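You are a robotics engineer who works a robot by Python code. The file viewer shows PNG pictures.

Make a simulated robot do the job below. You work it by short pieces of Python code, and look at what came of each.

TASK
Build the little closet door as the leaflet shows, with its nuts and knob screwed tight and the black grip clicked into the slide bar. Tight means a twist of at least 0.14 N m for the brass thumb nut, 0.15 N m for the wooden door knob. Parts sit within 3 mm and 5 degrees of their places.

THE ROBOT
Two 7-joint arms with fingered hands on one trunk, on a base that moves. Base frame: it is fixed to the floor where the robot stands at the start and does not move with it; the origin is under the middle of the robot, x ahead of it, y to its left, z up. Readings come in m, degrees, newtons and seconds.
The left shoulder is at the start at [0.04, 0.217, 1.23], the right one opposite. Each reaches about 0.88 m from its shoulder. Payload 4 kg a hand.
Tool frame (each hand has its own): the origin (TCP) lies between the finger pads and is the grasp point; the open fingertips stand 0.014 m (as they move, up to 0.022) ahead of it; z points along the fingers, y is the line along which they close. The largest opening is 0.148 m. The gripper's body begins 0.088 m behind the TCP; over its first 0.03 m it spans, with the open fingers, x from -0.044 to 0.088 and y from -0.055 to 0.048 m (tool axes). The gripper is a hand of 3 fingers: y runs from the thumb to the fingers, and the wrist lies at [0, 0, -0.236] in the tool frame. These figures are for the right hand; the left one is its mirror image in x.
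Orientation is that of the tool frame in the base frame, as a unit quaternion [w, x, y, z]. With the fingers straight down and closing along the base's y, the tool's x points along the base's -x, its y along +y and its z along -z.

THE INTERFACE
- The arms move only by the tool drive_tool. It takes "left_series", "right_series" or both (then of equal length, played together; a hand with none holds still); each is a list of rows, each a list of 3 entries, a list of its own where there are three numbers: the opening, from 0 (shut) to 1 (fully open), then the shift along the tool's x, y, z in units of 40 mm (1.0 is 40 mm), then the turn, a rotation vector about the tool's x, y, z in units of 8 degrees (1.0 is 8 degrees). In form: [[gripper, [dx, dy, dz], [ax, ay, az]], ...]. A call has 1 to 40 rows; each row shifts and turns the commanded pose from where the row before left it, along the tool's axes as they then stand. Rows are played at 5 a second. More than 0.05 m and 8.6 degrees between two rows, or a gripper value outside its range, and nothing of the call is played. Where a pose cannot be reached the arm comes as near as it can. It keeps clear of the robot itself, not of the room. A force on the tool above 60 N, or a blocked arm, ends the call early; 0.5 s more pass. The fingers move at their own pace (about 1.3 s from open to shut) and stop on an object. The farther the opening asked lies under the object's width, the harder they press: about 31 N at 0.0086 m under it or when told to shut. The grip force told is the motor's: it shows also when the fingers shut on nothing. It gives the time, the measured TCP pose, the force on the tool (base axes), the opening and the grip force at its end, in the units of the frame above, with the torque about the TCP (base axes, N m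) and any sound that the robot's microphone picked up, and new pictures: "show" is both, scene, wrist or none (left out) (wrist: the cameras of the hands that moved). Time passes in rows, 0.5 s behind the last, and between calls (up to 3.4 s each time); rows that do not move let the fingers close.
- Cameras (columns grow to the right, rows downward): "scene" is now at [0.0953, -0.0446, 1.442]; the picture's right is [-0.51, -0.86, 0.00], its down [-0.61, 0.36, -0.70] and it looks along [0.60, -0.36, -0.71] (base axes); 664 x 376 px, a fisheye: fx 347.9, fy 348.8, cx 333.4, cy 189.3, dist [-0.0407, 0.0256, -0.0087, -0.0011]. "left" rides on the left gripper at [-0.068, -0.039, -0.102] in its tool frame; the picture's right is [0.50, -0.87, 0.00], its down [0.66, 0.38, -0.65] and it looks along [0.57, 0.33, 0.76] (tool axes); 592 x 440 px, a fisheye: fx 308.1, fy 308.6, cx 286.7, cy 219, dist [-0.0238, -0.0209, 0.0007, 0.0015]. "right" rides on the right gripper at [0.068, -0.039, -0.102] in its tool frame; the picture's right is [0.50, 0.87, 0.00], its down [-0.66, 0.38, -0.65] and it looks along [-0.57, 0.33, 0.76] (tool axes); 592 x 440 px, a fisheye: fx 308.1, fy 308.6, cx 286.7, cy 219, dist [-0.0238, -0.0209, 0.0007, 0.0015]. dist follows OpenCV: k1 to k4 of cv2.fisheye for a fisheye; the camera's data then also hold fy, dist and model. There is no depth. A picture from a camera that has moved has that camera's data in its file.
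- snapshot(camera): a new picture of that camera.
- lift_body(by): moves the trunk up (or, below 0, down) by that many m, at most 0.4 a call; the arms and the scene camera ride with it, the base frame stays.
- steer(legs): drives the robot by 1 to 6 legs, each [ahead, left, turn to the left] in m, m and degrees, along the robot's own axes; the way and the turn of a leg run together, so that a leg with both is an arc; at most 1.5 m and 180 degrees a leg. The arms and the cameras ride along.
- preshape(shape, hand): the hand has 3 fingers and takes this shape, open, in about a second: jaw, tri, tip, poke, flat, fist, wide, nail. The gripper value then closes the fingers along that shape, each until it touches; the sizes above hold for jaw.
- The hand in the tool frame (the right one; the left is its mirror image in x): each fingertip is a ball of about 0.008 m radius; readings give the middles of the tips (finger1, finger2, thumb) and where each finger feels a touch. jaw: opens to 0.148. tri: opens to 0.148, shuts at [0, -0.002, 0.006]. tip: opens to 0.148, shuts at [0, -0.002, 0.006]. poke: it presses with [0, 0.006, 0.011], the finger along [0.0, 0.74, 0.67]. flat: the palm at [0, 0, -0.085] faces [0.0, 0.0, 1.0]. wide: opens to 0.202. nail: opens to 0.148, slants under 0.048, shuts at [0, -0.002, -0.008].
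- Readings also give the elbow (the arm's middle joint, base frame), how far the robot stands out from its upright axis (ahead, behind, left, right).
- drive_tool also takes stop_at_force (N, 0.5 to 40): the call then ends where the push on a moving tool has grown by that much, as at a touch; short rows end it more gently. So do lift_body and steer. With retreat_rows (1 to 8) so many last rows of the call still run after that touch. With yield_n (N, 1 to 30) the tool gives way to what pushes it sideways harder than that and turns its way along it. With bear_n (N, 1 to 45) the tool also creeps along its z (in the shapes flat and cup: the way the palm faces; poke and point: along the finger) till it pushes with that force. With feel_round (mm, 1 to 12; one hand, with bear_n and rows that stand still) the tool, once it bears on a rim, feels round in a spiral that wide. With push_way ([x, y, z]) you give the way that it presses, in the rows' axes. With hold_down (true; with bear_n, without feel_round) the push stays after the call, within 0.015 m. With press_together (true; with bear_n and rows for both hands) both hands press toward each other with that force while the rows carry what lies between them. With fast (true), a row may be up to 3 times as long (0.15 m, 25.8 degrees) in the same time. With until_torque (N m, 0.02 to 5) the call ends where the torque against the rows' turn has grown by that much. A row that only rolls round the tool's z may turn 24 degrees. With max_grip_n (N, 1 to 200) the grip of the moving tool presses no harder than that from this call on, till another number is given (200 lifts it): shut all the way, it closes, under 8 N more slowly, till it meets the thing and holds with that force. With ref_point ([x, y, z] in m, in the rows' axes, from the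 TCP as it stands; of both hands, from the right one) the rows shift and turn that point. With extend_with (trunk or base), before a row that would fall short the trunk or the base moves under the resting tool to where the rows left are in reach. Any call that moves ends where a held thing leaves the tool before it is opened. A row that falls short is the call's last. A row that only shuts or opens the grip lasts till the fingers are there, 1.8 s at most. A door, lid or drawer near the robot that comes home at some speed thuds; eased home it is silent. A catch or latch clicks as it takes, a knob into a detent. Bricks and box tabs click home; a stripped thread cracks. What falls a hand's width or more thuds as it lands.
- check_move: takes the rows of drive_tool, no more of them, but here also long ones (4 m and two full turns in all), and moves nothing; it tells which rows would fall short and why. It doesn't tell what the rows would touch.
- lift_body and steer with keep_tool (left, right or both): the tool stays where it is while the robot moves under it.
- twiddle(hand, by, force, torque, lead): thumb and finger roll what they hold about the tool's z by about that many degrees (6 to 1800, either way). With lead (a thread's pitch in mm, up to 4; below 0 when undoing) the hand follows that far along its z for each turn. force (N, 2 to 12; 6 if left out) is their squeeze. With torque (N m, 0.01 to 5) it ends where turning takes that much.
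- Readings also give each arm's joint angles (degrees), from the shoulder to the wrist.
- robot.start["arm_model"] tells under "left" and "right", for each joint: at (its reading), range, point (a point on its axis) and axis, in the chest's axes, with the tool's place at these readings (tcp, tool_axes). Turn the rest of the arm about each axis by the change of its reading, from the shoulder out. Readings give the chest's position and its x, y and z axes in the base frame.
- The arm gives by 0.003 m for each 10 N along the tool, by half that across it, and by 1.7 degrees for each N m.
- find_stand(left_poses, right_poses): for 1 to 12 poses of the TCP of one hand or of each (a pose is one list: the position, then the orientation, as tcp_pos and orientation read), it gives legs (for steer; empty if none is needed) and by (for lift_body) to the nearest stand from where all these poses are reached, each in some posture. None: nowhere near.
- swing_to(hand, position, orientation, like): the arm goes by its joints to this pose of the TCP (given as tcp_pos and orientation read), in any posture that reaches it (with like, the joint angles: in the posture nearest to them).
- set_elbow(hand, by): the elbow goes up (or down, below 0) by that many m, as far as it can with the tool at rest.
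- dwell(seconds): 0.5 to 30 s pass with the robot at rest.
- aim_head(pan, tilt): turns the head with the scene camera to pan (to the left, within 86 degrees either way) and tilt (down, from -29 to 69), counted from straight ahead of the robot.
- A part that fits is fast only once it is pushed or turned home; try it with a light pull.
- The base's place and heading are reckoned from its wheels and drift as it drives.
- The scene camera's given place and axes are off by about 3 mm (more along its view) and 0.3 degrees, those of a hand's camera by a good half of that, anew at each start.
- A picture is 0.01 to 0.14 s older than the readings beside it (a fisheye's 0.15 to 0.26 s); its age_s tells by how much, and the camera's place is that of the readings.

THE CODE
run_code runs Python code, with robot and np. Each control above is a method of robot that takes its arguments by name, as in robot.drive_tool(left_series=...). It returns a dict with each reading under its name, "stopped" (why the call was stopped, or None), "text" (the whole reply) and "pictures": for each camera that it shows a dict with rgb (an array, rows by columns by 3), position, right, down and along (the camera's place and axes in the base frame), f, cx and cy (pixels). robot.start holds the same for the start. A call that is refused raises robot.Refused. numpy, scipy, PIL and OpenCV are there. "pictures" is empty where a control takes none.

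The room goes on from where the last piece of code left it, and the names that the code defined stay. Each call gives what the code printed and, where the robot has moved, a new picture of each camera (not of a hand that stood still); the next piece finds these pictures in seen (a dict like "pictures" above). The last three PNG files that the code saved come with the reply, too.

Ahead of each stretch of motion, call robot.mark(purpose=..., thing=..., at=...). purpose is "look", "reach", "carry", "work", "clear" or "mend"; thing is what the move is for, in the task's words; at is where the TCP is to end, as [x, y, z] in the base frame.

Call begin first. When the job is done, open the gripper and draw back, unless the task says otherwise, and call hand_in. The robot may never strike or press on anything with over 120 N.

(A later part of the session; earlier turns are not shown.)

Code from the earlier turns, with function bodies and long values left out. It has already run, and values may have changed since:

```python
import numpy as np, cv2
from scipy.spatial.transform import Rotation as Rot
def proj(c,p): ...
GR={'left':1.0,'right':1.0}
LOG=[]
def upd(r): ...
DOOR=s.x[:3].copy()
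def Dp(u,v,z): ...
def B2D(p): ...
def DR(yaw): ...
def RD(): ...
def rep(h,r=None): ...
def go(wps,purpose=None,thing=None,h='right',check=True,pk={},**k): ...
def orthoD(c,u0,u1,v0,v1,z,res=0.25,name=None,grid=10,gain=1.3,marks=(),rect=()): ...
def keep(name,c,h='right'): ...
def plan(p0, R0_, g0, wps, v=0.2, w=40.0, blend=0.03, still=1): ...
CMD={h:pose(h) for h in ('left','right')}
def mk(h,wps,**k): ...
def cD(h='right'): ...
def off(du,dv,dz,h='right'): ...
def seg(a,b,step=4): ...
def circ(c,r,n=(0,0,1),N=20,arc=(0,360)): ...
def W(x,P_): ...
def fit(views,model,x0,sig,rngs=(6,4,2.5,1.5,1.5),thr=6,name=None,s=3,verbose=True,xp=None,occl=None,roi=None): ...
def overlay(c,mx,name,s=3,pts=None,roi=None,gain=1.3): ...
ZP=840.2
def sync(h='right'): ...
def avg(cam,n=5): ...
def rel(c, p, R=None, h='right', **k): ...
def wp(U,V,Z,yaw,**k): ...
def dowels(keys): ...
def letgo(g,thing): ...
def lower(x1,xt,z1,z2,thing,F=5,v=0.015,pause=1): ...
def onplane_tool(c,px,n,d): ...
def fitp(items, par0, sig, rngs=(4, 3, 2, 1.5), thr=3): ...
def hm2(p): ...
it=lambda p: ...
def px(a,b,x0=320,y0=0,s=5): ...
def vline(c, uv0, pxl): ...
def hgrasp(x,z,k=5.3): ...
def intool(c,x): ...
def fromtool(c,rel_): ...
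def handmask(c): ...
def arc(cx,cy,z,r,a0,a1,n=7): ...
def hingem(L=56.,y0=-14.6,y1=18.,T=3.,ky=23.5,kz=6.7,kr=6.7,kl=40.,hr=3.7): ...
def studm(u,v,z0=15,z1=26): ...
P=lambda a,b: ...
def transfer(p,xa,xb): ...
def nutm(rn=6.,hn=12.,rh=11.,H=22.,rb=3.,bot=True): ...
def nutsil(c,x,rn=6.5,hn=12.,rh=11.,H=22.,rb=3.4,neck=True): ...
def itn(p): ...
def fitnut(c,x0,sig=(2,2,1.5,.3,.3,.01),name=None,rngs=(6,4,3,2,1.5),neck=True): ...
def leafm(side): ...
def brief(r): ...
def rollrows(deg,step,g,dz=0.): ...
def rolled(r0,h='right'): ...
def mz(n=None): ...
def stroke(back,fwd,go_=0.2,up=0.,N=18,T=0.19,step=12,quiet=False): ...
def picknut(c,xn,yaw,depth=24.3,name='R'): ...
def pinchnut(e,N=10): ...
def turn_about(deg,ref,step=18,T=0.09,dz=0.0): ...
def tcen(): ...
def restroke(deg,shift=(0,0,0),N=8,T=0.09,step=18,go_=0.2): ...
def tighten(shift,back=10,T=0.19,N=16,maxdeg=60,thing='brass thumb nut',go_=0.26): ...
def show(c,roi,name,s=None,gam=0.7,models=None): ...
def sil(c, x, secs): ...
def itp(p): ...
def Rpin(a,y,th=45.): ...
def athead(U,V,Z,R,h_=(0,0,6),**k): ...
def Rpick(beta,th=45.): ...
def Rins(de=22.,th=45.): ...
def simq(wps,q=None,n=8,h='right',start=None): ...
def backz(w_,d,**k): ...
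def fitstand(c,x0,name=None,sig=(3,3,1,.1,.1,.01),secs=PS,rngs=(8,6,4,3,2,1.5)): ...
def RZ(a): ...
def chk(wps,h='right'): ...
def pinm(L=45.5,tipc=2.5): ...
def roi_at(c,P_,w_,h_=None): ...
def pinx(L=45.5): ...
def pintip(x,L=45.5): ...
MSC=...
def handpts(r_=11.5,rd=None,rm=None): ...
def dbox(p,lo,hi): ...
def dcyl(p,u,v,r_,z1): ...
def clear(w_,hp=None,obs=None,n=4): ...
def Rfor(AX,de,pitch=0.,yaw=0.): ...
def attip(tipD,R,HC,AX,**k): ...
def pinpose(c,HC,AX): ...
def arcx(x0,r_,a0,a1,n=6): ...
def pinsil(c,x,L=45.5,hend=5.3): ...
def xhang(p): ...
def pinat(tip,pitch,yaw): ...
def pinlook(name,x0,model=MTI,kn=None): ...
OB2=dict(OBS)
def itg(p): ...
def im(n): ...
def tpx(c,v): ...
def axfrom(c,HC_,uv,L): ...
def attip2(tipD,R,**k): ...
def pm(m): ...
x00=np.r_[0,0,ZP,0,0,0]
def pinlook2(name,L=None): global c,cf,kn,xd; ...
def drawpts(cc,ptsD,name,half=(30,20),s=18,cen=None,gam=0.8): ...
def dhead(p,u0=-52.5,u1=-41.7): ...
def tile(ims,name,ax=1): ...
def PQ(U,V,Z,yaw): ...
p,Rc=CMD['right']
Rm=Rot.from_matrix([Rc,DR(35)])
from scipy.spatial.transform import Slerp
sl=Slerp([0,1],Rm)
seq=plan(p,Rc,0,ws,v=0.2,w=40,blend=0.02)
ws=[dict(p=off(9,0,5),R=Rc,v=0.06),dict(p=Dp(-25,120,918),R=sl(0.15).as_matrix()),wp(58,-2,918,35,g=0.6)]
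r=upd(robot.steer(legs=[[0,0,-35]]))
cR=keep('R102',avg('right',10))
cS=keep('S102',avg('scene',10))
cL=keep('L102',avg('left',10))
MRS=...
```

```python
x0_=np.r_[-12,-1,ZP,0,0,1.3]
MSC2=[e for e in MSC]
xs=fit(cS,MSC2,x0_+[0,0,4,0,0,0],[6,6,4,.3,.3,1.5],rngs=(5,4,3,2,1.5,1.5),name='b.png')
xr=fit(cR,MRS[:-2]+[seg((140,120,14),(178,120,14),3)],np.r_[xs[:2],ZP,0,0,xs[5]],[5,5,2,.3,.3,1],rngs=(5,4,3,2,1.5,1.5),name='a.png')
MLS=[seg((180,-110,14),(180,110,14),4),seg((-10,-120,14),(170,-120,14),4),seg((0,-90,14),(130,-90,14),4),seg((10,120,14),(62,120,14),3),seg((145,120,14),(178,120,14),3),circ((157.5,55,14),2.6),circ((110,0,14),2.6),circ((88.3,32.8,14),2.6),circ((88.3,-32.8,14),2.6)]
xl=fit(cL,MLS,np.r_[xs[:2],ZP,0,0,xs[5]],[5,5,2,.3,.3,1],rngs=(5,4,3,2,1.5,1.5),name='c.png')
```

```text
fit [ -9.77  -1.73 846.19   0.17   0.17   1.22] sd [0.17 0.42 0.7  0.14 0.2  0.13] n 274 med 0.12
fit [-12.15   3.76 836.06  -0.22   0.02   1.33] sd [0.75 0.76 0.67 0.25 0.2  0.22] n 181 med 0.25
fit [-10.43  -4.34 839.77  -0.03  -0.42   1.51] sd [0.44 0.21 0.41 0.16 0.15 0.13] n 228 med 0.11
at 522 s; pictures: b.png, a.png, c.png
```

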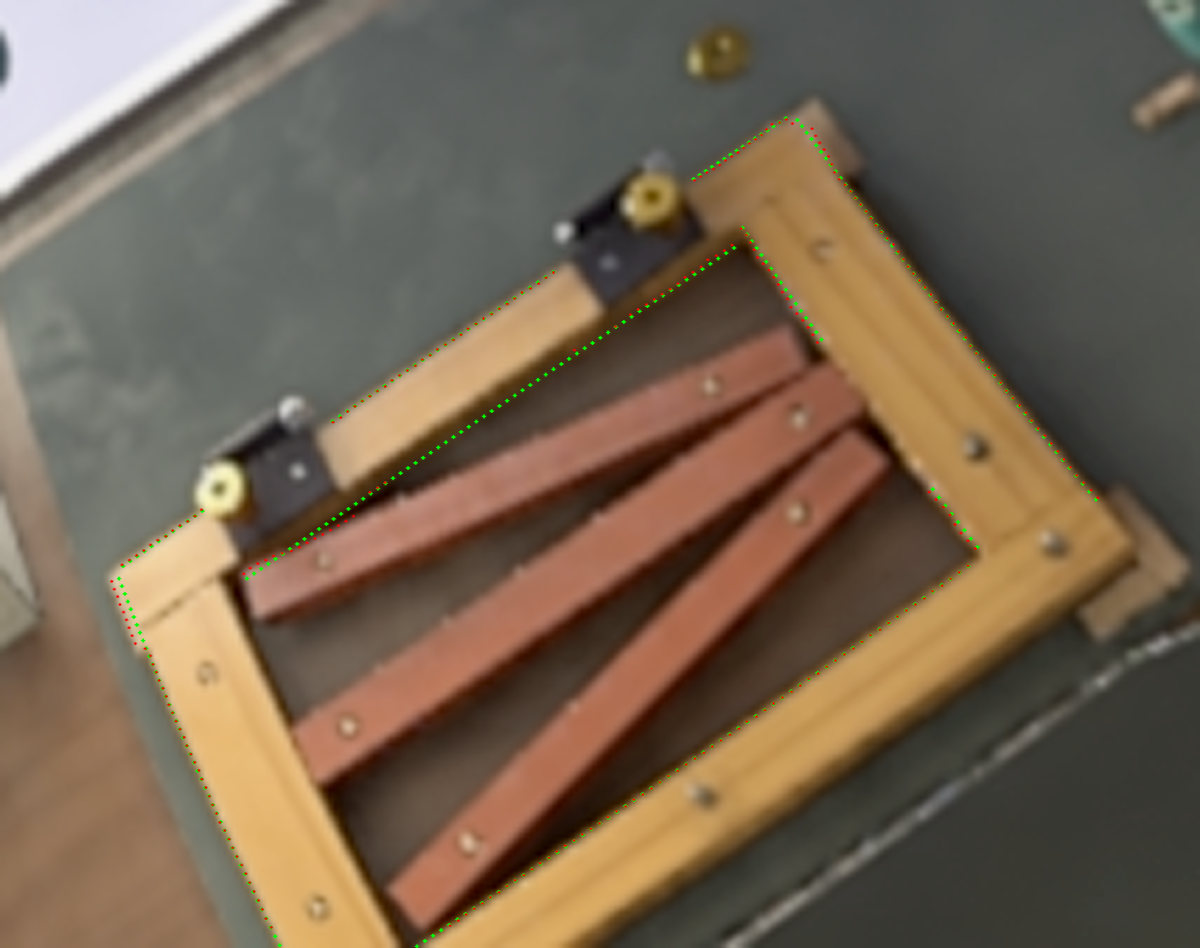

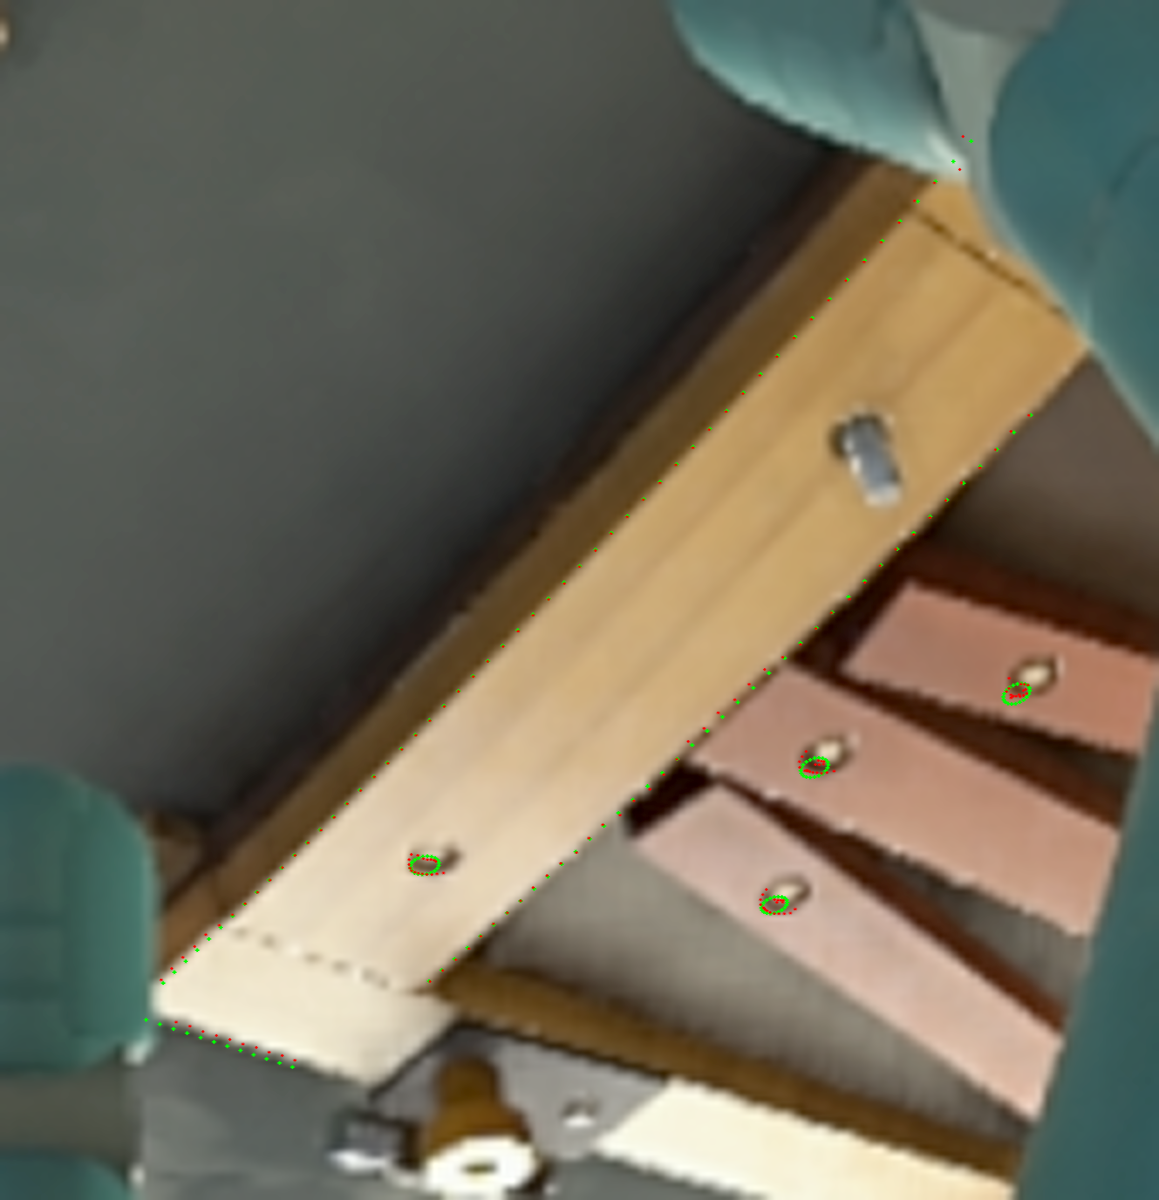

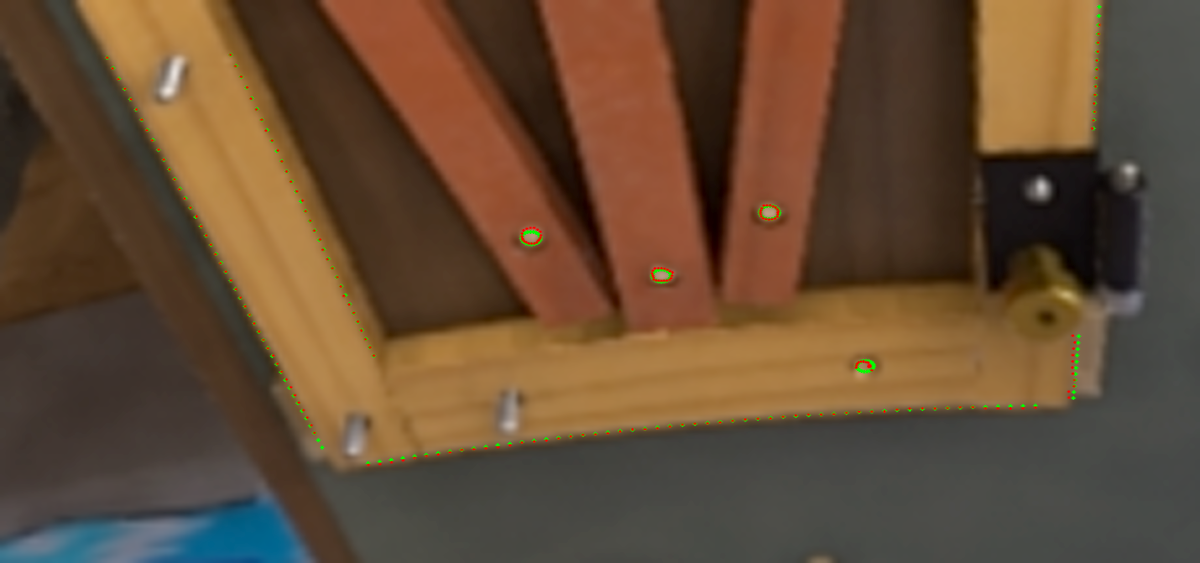

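```python
MRS2=MRS[:-2]+[seg((140,120,14),(178,120,14),3)]+studm(157.5,-55)
xr=fit(cR,MRS2,np.r_[-11.5,-2,ZP-1,0,0,1.3],[5,5,2,.3,.3,1],rngs=(2.5,2,1.5,1.5),name='a.png')
```

```text
fit [-10.78  -0.56 836.41   0.26  -0.36   0.94] sd [0.61 0.66 0.53 0.18 0.18 0.15] n 199 med 0.17
at 522 s; pictures: a.png
```

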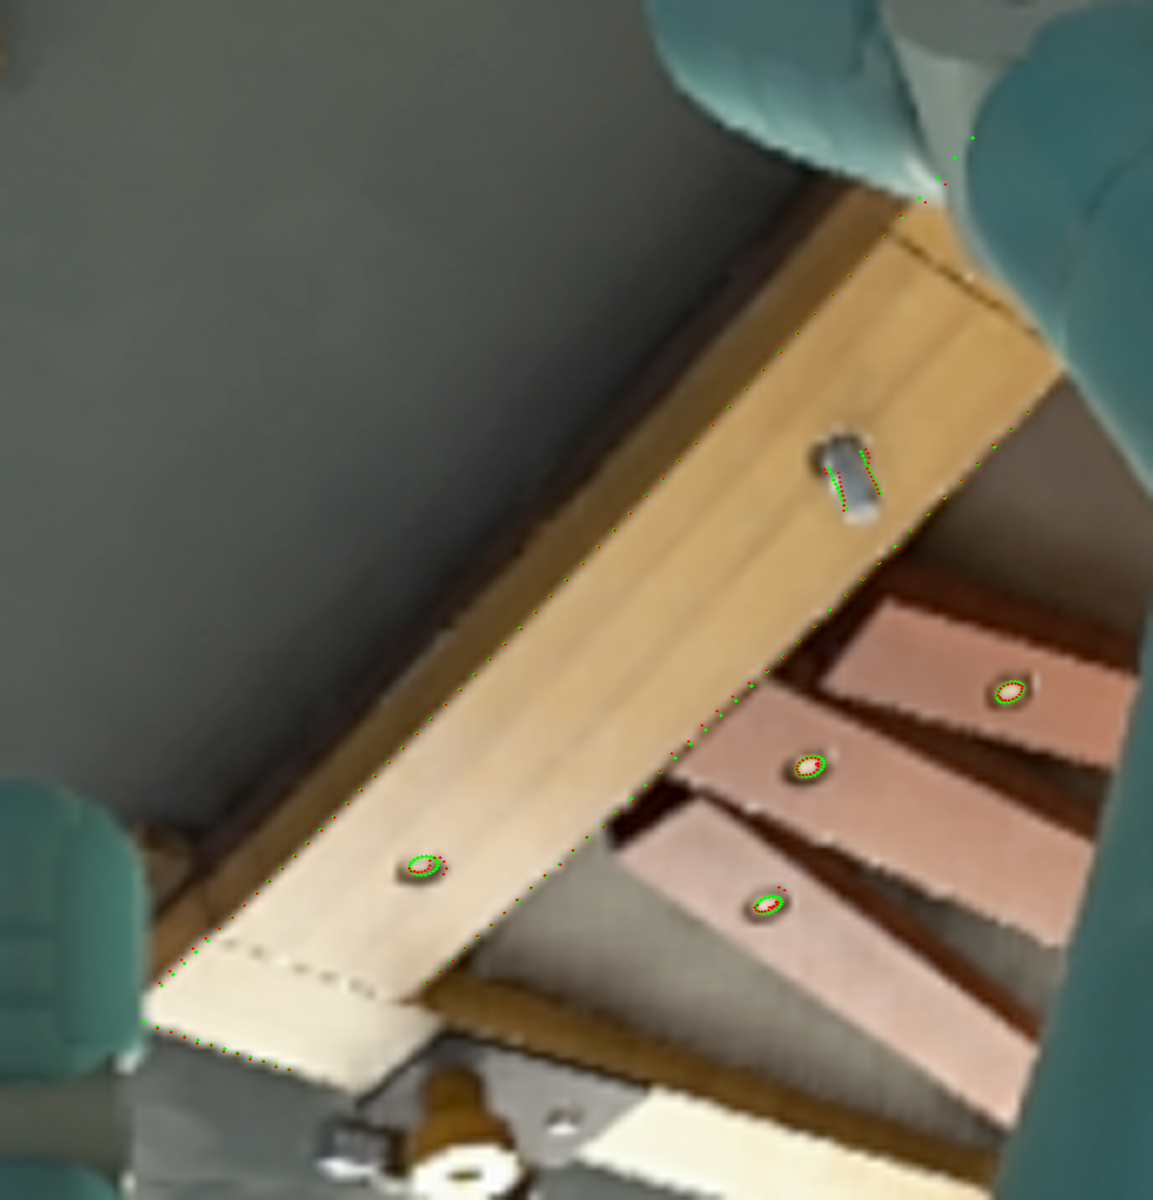

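```python
DOOR_OLD=np.array(DOOR,float).copy(); RD_OLD=RD().copy()
o=Dp(-10.8,-1.2,0); DOOR=np.array([o[0],o[1],DOOR[2]+1.1]); print(DOOR,cD())
def old(n):
    cc=dict(im(n)); M=RD()@RD_OLD.T
    cc['position']=np.r_[DOOR[:2],0]+M@(cc['position']-np.r_[DOOR_OLD[:2],0])
    for k in ('right','down','along'): cc[k]=M@np.array(cc[k])
    return cc
tile([orthoD(cR,290,360,-145,-25,832.5,0.11,gain=1.7),orthoD(cR,390,460,-135,-5,839,0.12,gain=1.7)],'a.png')
show(cR,(235,25,345,160),'b.png',9)
show(cR,(140,0,230,135),'c.png',9)
```

```text
[  0.587   -0.1092 -14.486 ] [320.8368 -87.8006 987.9   ]
b.png origin 235 25 scale 9
c.png origin 140 0 scale 9
at 522 s; pictures: a.png, b.png, c.png
```

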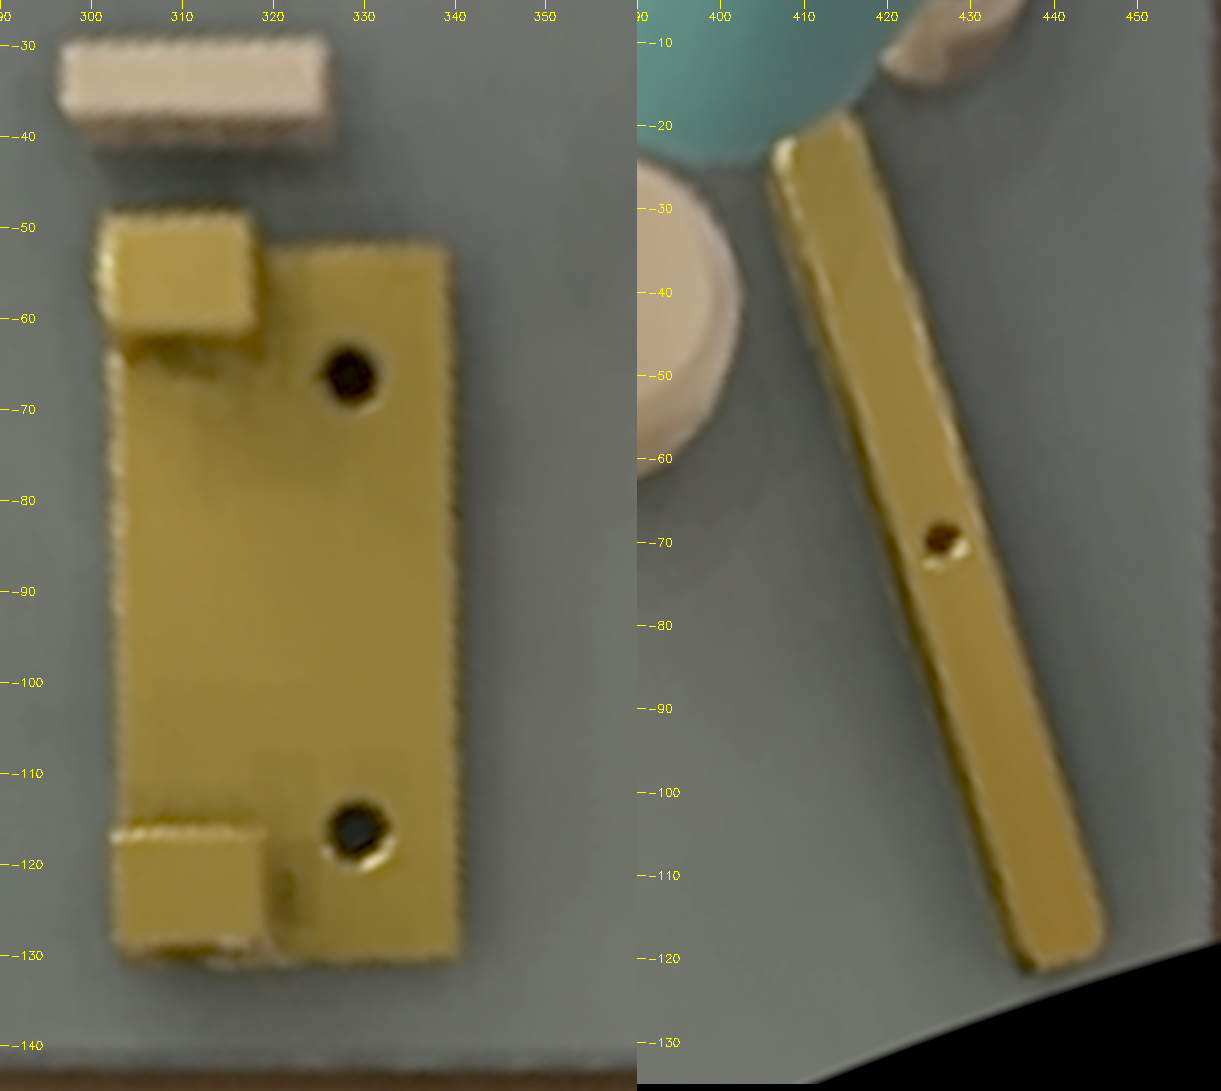

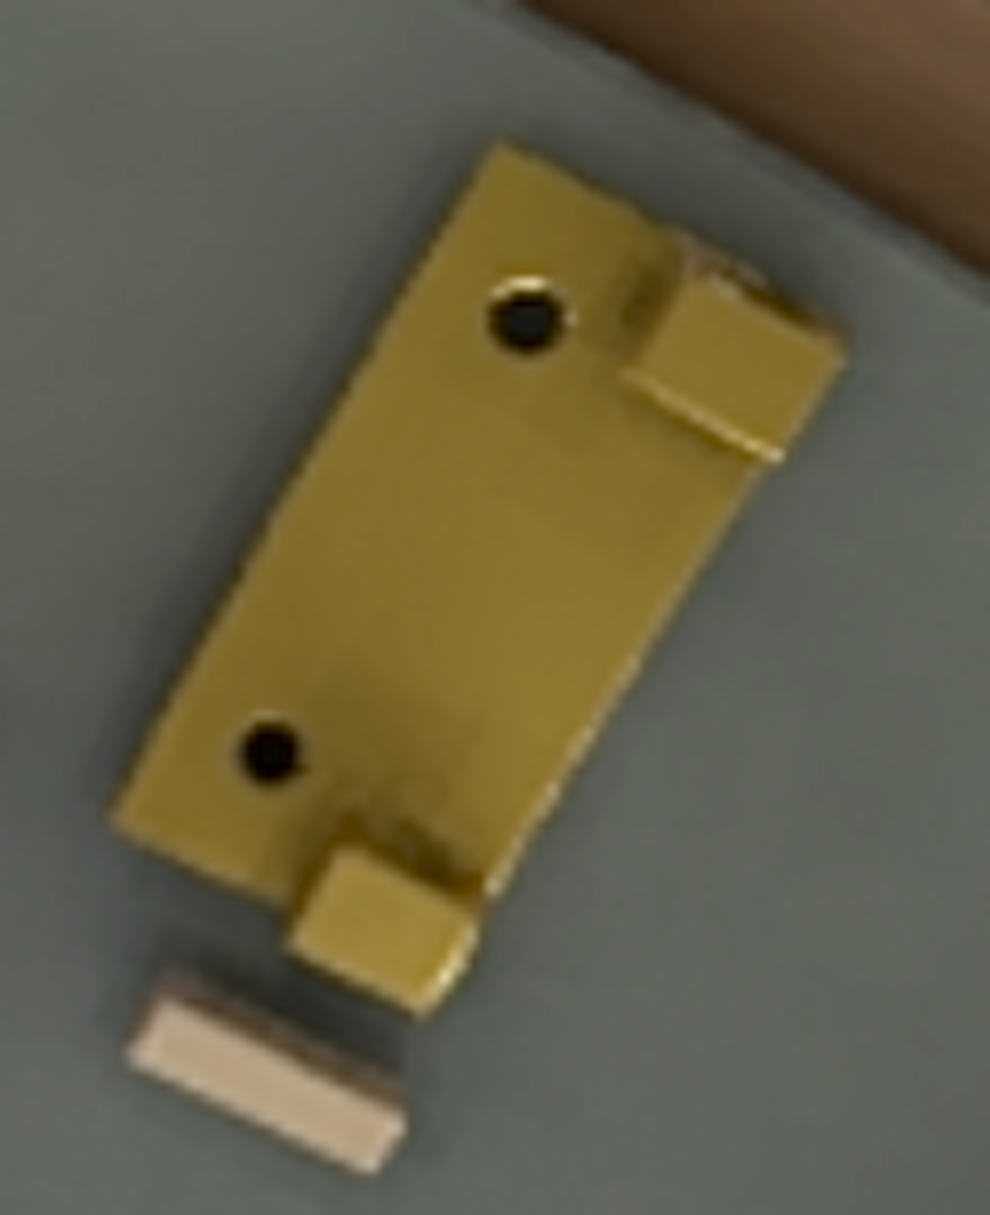

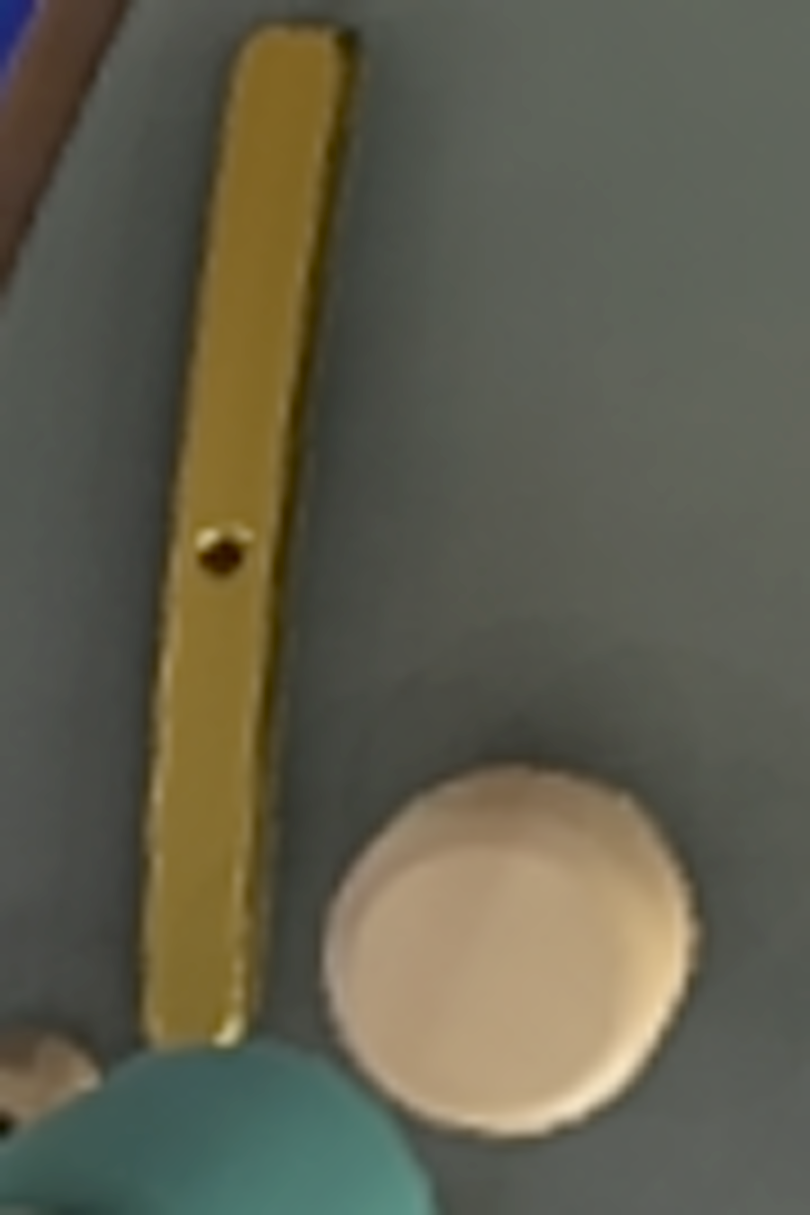

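```python
for r_ in LOG:
    if r_.get('right_shape')=='nail':
        t=np.array(r_['right_fingertips'])*1000 if not isinstance(r_['right_fingertips'],dict) else np.array(list(r_['right_fingertips'].values()))*1000
        p_=np.array(r_['right_tcp_pos']); q=r_['right_orientation']; R_=Rot.from_quat([*q[1:],q[0]]).as_matrix()
        if np.abs(t).max()>200: t=(t-p_*1000)@R_
        print(round(r_['time']),'gap',round(r_['right_finger_gap']*1000,1),'gf',r_['right_grasp_force'],'z',round(p_[2]*1000,1),'Fz',r_['right_ft_force'][2],t.round(1).tolist(),[ (np.array(a)*1000).round(1).tolist() if not isinstance(a,str) and a is not None else a for a in r_.get('right_touch',[])])
```

```text
200 gap 140.5 gf 0.1 z 935.3 Fz 0.5 [[69.8, 41.2, 6.0], [-70.3, 41.0, 6.9], [0.1, -80.4, 6.9]] []
202 gap 58.6 gf 0.0 z 884.5 Fz 0.7 [[31.9, 18.2, -2.3], [-31.7, 17.5, -2.3], [0.3, -37.0, -1.9]] []
206 gap 34.6 gf 0.0 z 852.3 Fz -0.1 [[21.9, 13.2, -7.9], [-21.7, 13.9, -8.1], [0.1, -26.0, -8.3]] []
208 gap 35.0 gf 0.0 z 835.2 Fz 1.7 [[21.9, 13.2, -7.9], [-21.7, 13.9, -8.1], [0.1, -26.0, -8.3]] [None, None, [-0.4, -25.3, -0.9]]
210 gap 9.1 gf 8.1 z 835.1 Fz 3.1 [[6.9, 5.0, -7.9], [-6.1, 5.1, -8.2], [-0.3, -18.5, -8.8]] [[2.9, 1.6, -3.6], [-3.7, 2.6, -3.5], [0.6, -12.8, -5.6]]
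212 gap 8.3 gf 8.4 z 849.4 Fz -0.9 [[6.9, 5.0, -7.9], [-6.1, 5.1, -8.2], [0.0, -18.1, -8.0]] [[3.3, 2.2, -2.8], None, [0.8, -13.0, -6.1]]
216 gap 8.3 gf 10.2 z 879.6 Fz -0.7 [[6.9, 5.0, -7.9], [-6.1, 5.1, -8.2], [0.0, -18.1, -8.0]] [[3.3, 1.4, -3.1], None, [1.0, -13.2, -5.4]]
217 gap 8.3 gf 10.3 z 875.6 Fz -0.4 [[6.9, 5.0, -7.9], [-6.1, 5.1, -8.2], [0.0, -18.1, -8.0]] [[3.1, 2.0, -3.3], None, [1.1, -13.0, -5.3]]
220 gap 8.5 gf 10.1 z 856.7 Fz -0.3 [[6.9, 5.0, -7.9], [-6.2, 5.5, -7.9], [-0.4, -16.9, -9.3]] [None, None, [0.6, -11.5, -5.1]]
222 gap 9.2 gf 10.2 z 857.1 Fz 5.2 [[6.9, 5.0, -7.9], [-7.3, 4.7, -8.5], [-0.4, -16.9, -9.3]] [[2.6, 1.2, -3.0], None, [0.6, -14.5, -4.2]]
224 gap 36.8 gf 0.0 z 889.6 Fz 0.5 [[22.5, 12.8, -8.7], [-22.7, 13.0, -7.3], [-0.5, -26.1, -8.2]] []
227 gap 36.8 gf 0.0 z 852.0 Fz -0.6 [[22.5, 12.8, -8.7], [-22.7, 13.0, -7.3], [-0.5, -26.1, -8.2]] []
229 gap 36.7 gf 0.0 z 834.5 Fz 1.1 [[22.5, 12.8, -8.7], [-22.7, 13.0, -7.3], [-0.5, -26.1, -8.2]] [None, None, [0.3, -26.8, -1.5]]
232 gap 8.9 gf 5.2 z 834.9 Fz 2.2 [[7.0, 4.9, -8.2], [-6.9, 4.4, -8.3], [0.5, -16.9, -8.3]] [[3.4, 2.5, -4.6], [-2.4, 4.0, -3.9], [-0.1, -13.1, -5.8]]
232 gap 8.9 gf 4.7 z 834.9 Fz 1.9 [[7.0, 4.9, -8.2], [-6.9, 4.4, -8.3], [0.5, -16.9, -8.3]] [[2.8, 1.8, -5.1], [-3.5, 2.7, -3.8], [0.2, -12.9, -6.1]]
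235 gap 7.7 gf 9.8 z 881.6 Fz -0.8 [[5.4, 5.7, -7.9], [-6.1, 4.5, -8.6], [0.5, -16.9, -8.3]] [None, [-1.9, 1.6, -3.8], [0.2, -11.9, -5.7]]
237 gap 7.7 gf 10.2 z 875.1 Fz -1.4 [[5.4, 5.7, -7.9], [-6.1, 4.5, -8.6], [0.5, -16.9, -8.3]] [None, None, [-0.1, -12.5, -5.8]]
240 gap 8.0 gf 10.0 z 856.8 Fz -0.4 [[5.4, 5.7, -7.9], [-6.1, 4.5, -8.6], [-0.1, -16.7, -7.4]] [None, None, [0.1, -11.7, -4.7]]
242 gap 35.2 gf 0.1 z 905.0 Fz 0.3 [[21.5, 13.2, -7.6], [-22.0, 13.0, -7.9], [-0.6, -26.1, -8.1]] []
at 522 s; pictures: none, as the robot has not moved
```

```python
for n,nm in (('R42','a.png'),('R94','b.png'),('R82','c.png')):
    cc=old(n); uv=proj(cc,np.array([Dp(312,-60,838)]))[0]; h=26
    x0,y0=int(uv[0]-h-6),int(uv[1]-h); show(cc,(max(x0,0),max(y0,0),min(x0+2*h+12,592),y0+2*h),nm,17); print(n,B2D(cc['position']).round())
```

```text
a.png origin 398 236 scale 17
R42 [405. 129. 986.]
b.png origin 527 152 scale 17
R94 [487. -46. 980.]
c.png origin 0 295 scale 17
R82 [ 182.  133. 1004.]
at 522 s; pictures: a.png, b.png, c.png
```

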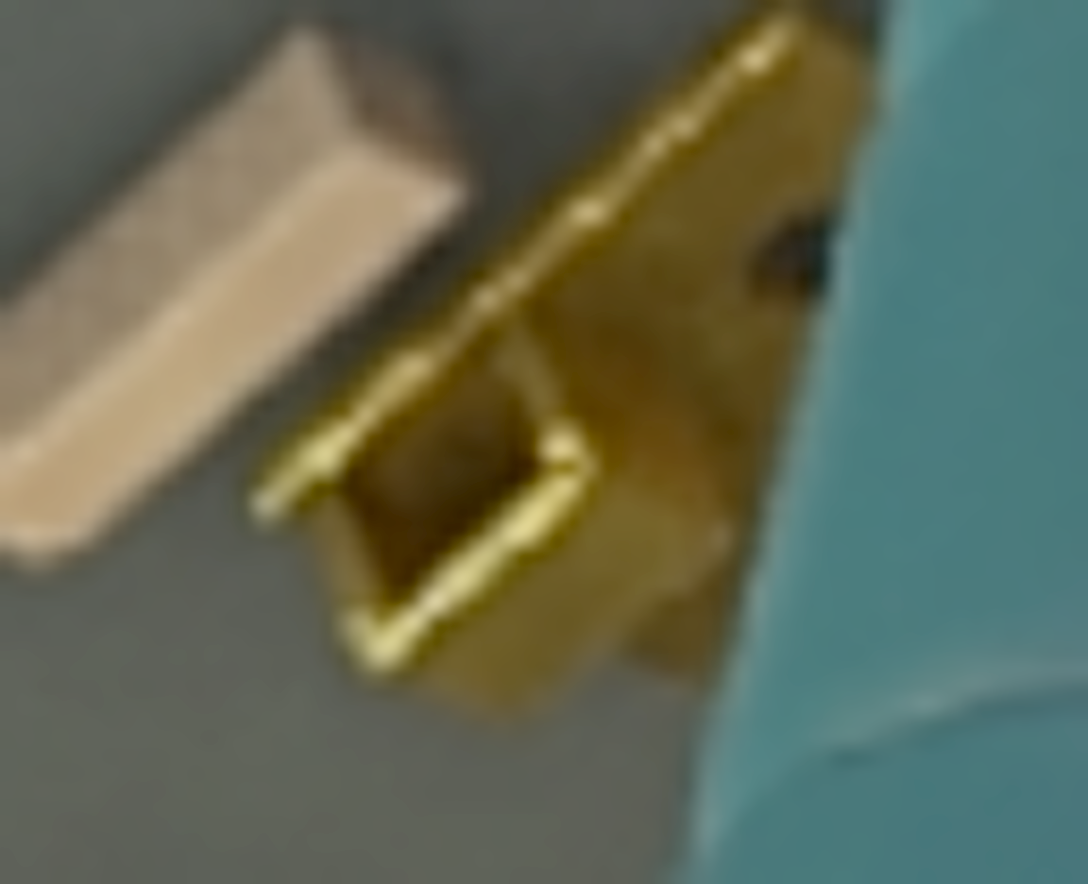

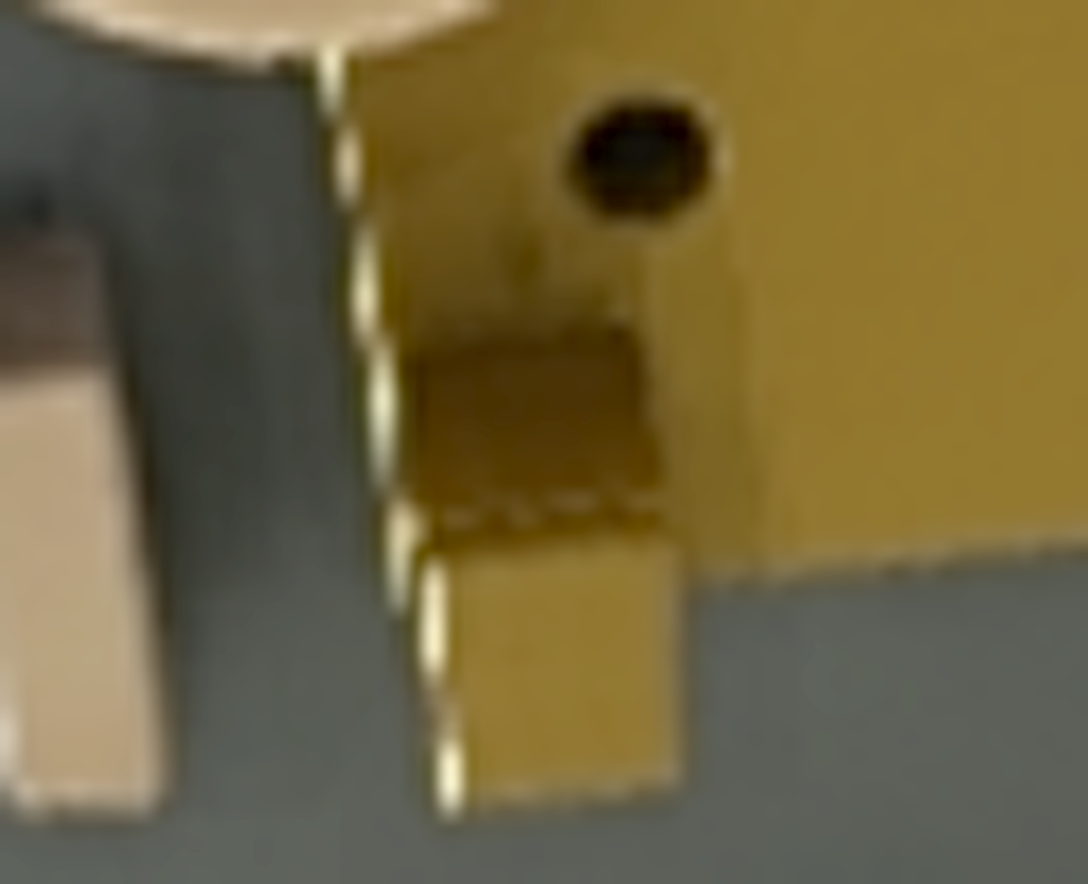

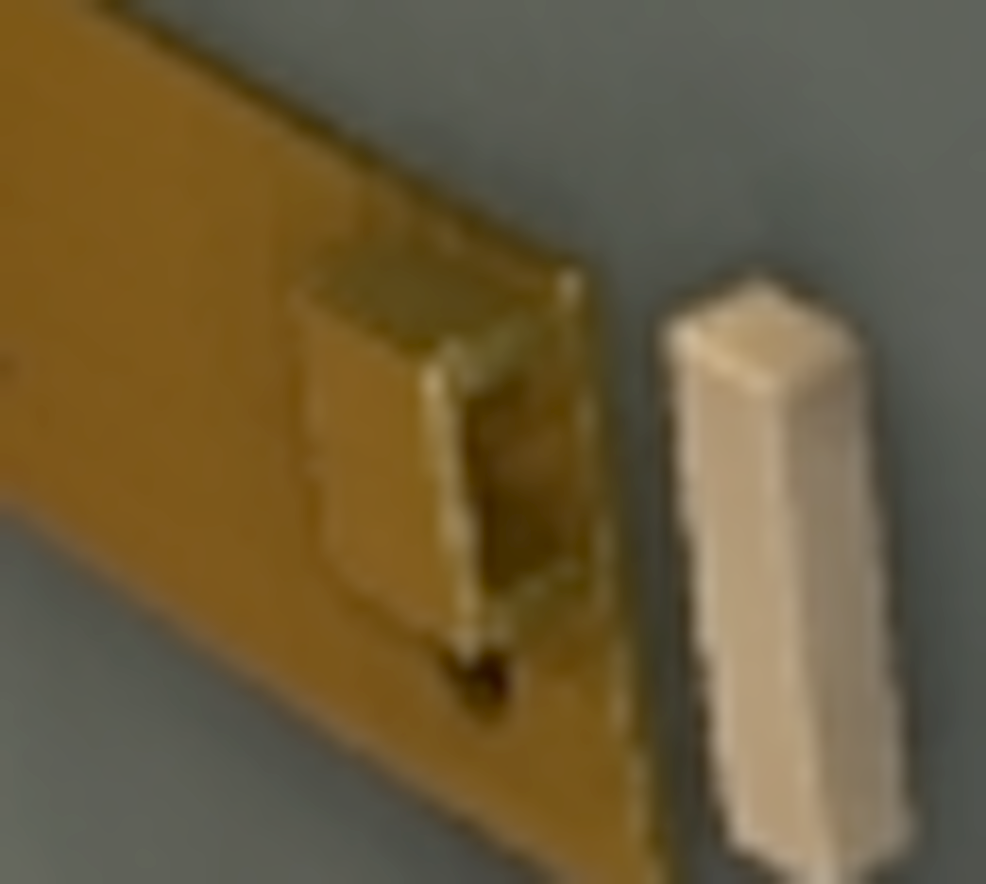

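```python
PL=dict(xr=11.3,xl=-26.3,L=39.1,t=3.,H=14.,xi=-10.6,yi=27.1)
def platem(parts='rlnfhNF',P_=None):
    d=P_ or PL; xr,xl,L,t,H,xi,yi=[d[k] for k in ('xr','xl','L','t','H','xi','yi')]; m=[]
    if 'r' in parts: m+=[seg((xr,-L+2,t),(xr,L-2,t),2)]
    if 'l' in parts: m+=[seg((xl,-yi+5,t),(xl,yi-5,t),2)]
    if 'n' in parts: m+=[seg((xi+4,-L,t),(xr-2,-L,t),1.5)]
    if 'f' in parts: m+=[seg((xi+4,L,t),(xr-2,L,t),1.5)]
    if 'h' in parts: m+=[circ((0,25,t),3.3),circ((0,-25,t),3.3)]
    for k,s_ in (('N',-1),('F',1)):
        if k in parts: m+=[seg((xl+.3,s_*(yi+1),H),(xl+.3,s_*(L-1),H),1.5),seg((xl+2,s_*L,H),(xi-2,s_*L,H),1.5)]
    return m
xpl=fit(cR,platem(),np.r_[328.9,-91.3,829.7,0,0,0.7],[2,2,1.5,.3,.3,1.5],rngs=(3,2,1.5),name='a.png')
gp=np.array([-18.4,-34.2,3.0])
robot.mark(purpose='reach',thing='latch plate',at=[float(x) for x in W(xpl,gp)])
r=upd(robot.preshape(shape='nail',hand='right')); GR['right']=1.0
w_=rel(cR,W(xpl,gp+[0,0,30]),DR(xpl[5]+90),g=0.19)
r=go([w_],'reach','latch plate',pk=dict(v=0.15,w=41,still=2))
c=keep('R103',avg('right',8))
```

```text
fit [328.51 -91.05 828.32   0.08  -0.04   0.97] sd [0.1  0.17 0.59 0.28 0.29 0.18] n 145 med 0.23
right t=526.0 D=[ 309.9 -127.4  861.7] yaw=90.84 lean=[ 0.02 -0.16] gap=28.5 gf=0.0 Fuvz=[-0.2 -0.3 -0.6] Muvz=[-0.01  0.04  0.01] q=[83, 52, -127, 126, -141, 70, 64] elz=1.25
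   tips [[18.4, 12.1, -8.1], [-19.1, 10.9, -7.5], [0.1, -21.7, -7.5]]
  | right_mean force: [0.15, 0.15, -0.06]
at 526 s; pictures: scene, right, a.png
```

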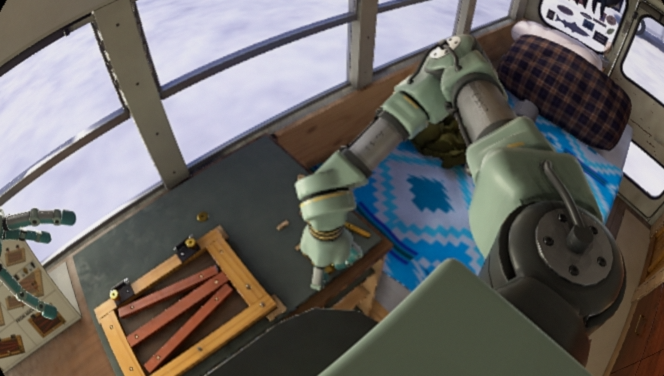

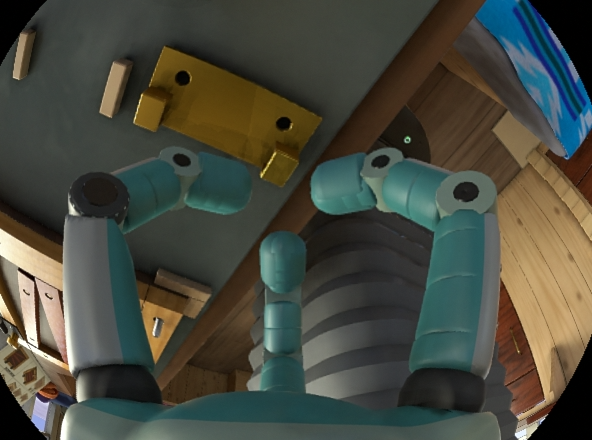

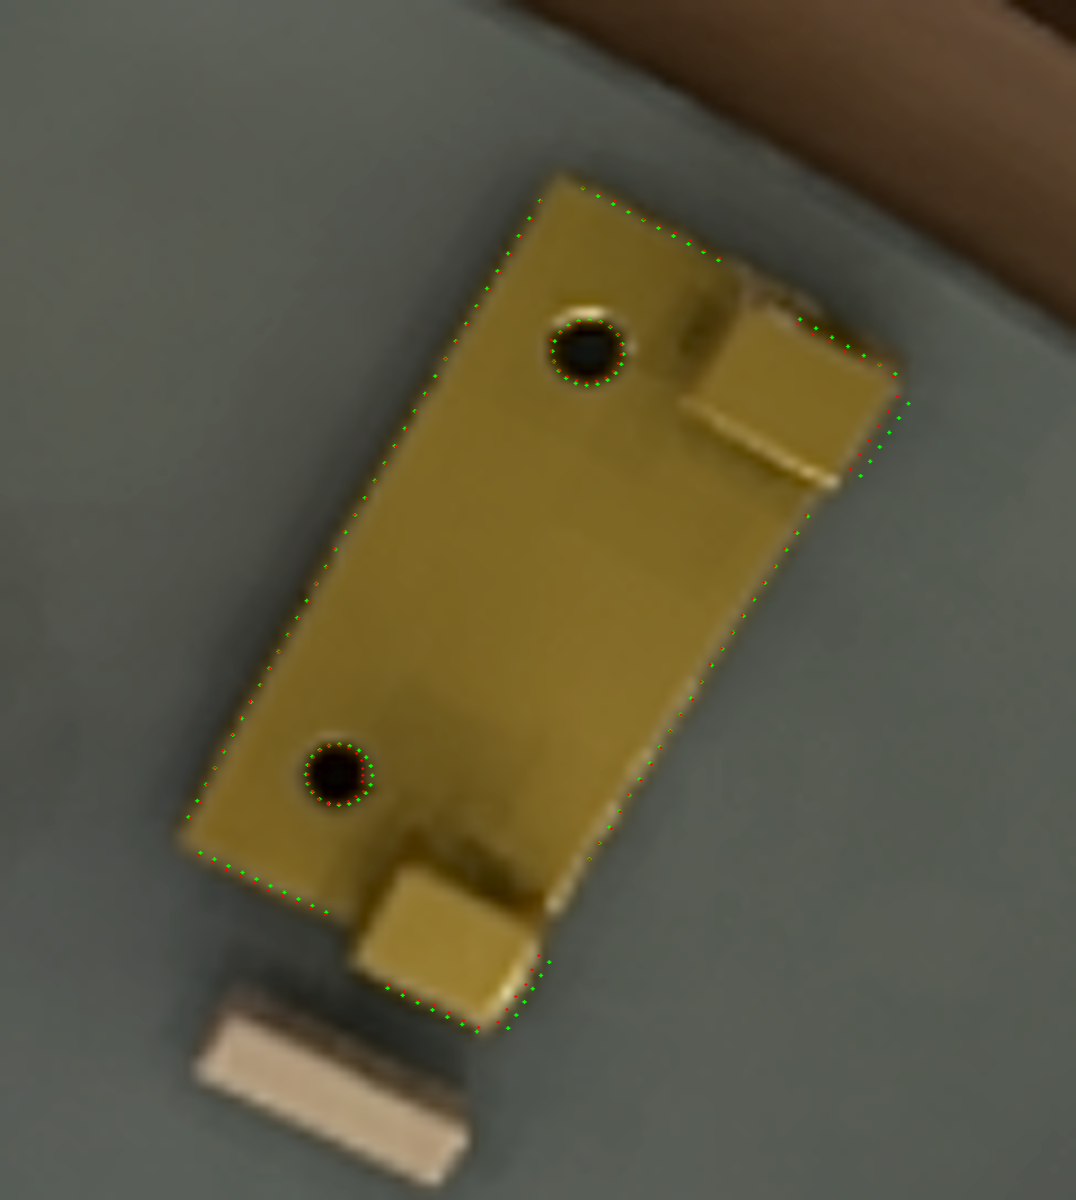

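```python
c=im('R103')
def platem2(d,view='right'):
    xr,xl,L,t,H,xi,yi,xo,Lo=[d[k] for k in ('xr','xl','L','t','H','xi','yi','xo','Lo')]
    m=[seg((xl,-yi+8,t),(xl,yi-8,t),2),seg((xi+4,-L,t),(xr-2,-L,t),1.5),seg((xi+4,L,t),(xr-2,L,t),1.5),circ((0,25,t),d['rh']),circ((0,-25,t),d['rh']),seg((xr,-L+2,t),(xr,L-2,t),2)]
    for s_ in (-1,1): m+=[seg((xo,s_*(yi+1),H),(xo,s_*(Lo-1),H),1.),seg((xo+2,s_*Lo,H),(xi-2,s_*Lo,H),1.),seg((xo+1,s_*yi,H),(xi-2,s_*yi,H),1.),seg((xi,s_*(yi+1),H),(xi,s_*(Lo-1),H),1.)]
    return m
PL.update(xo=-25.2,Lo=38.9,rh=3.3,xi=-10.2)
x3=fit(c,platem2(PL),xpl,[3,3,2,.3,.3,1.5],rngs=(6,4,3,2,1.5),name='a.png')
keys=['xr','xl','L','H','xi','yi','xo','Lo','rh']
def items(p):
    d=dict(PL); d.update(zip(keys,p[:9])); m=platem2(d)
    return [(c,m,np.r_[p[9:12],0,0,p[12]]),(cR,m,np.r_[p[13:16],0,0,p[16]])]
par,sd=fitp(items,np.r_[[PL[k] for k in keys],x3[:3],x3[5],xpl[:3],xpl[5]],[.5,.5,.5,1,1,1,1,.7,.3,2,2,2,1,2,2,2,1],rngs=(2,1.5))
print(dict(zip(keys,par[:9].round(2))),par[9:].round(2),sd.round(2))
show(c,(125,35,335,200),'b.png',6)
```

```text
fit [329.99 -90.73 828.72   0.17   0.     1.93] sd [0.09 0.06 0.2  0.28 0.25 0.14] n 193 med 0.52
{'xr': np.float64(10.99), 'xl': np.float64(-26.24), 'L': np.float64(39.31), 'H': np.float64(13.85), 'xi': np.float64(-9.15), 'yi': np.float64(26.07), 'xo': np.float64(-24.68), 'Lo': np.float64(38.42), 'rh': np.float64(3.22)} [330.7  -90.68 830.31   1.9  328.83 -91.29 829.62   1.03] [0.09 0.12 0.12 0.28 0.15 0.1  0.18 0.13 0.05 0.15 0.04 0.34 0.07 0.12 0.2  0.72 0.12]
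b.png origin 125 35 scale 6
at 526 s; pictures: a.png, b.png
```

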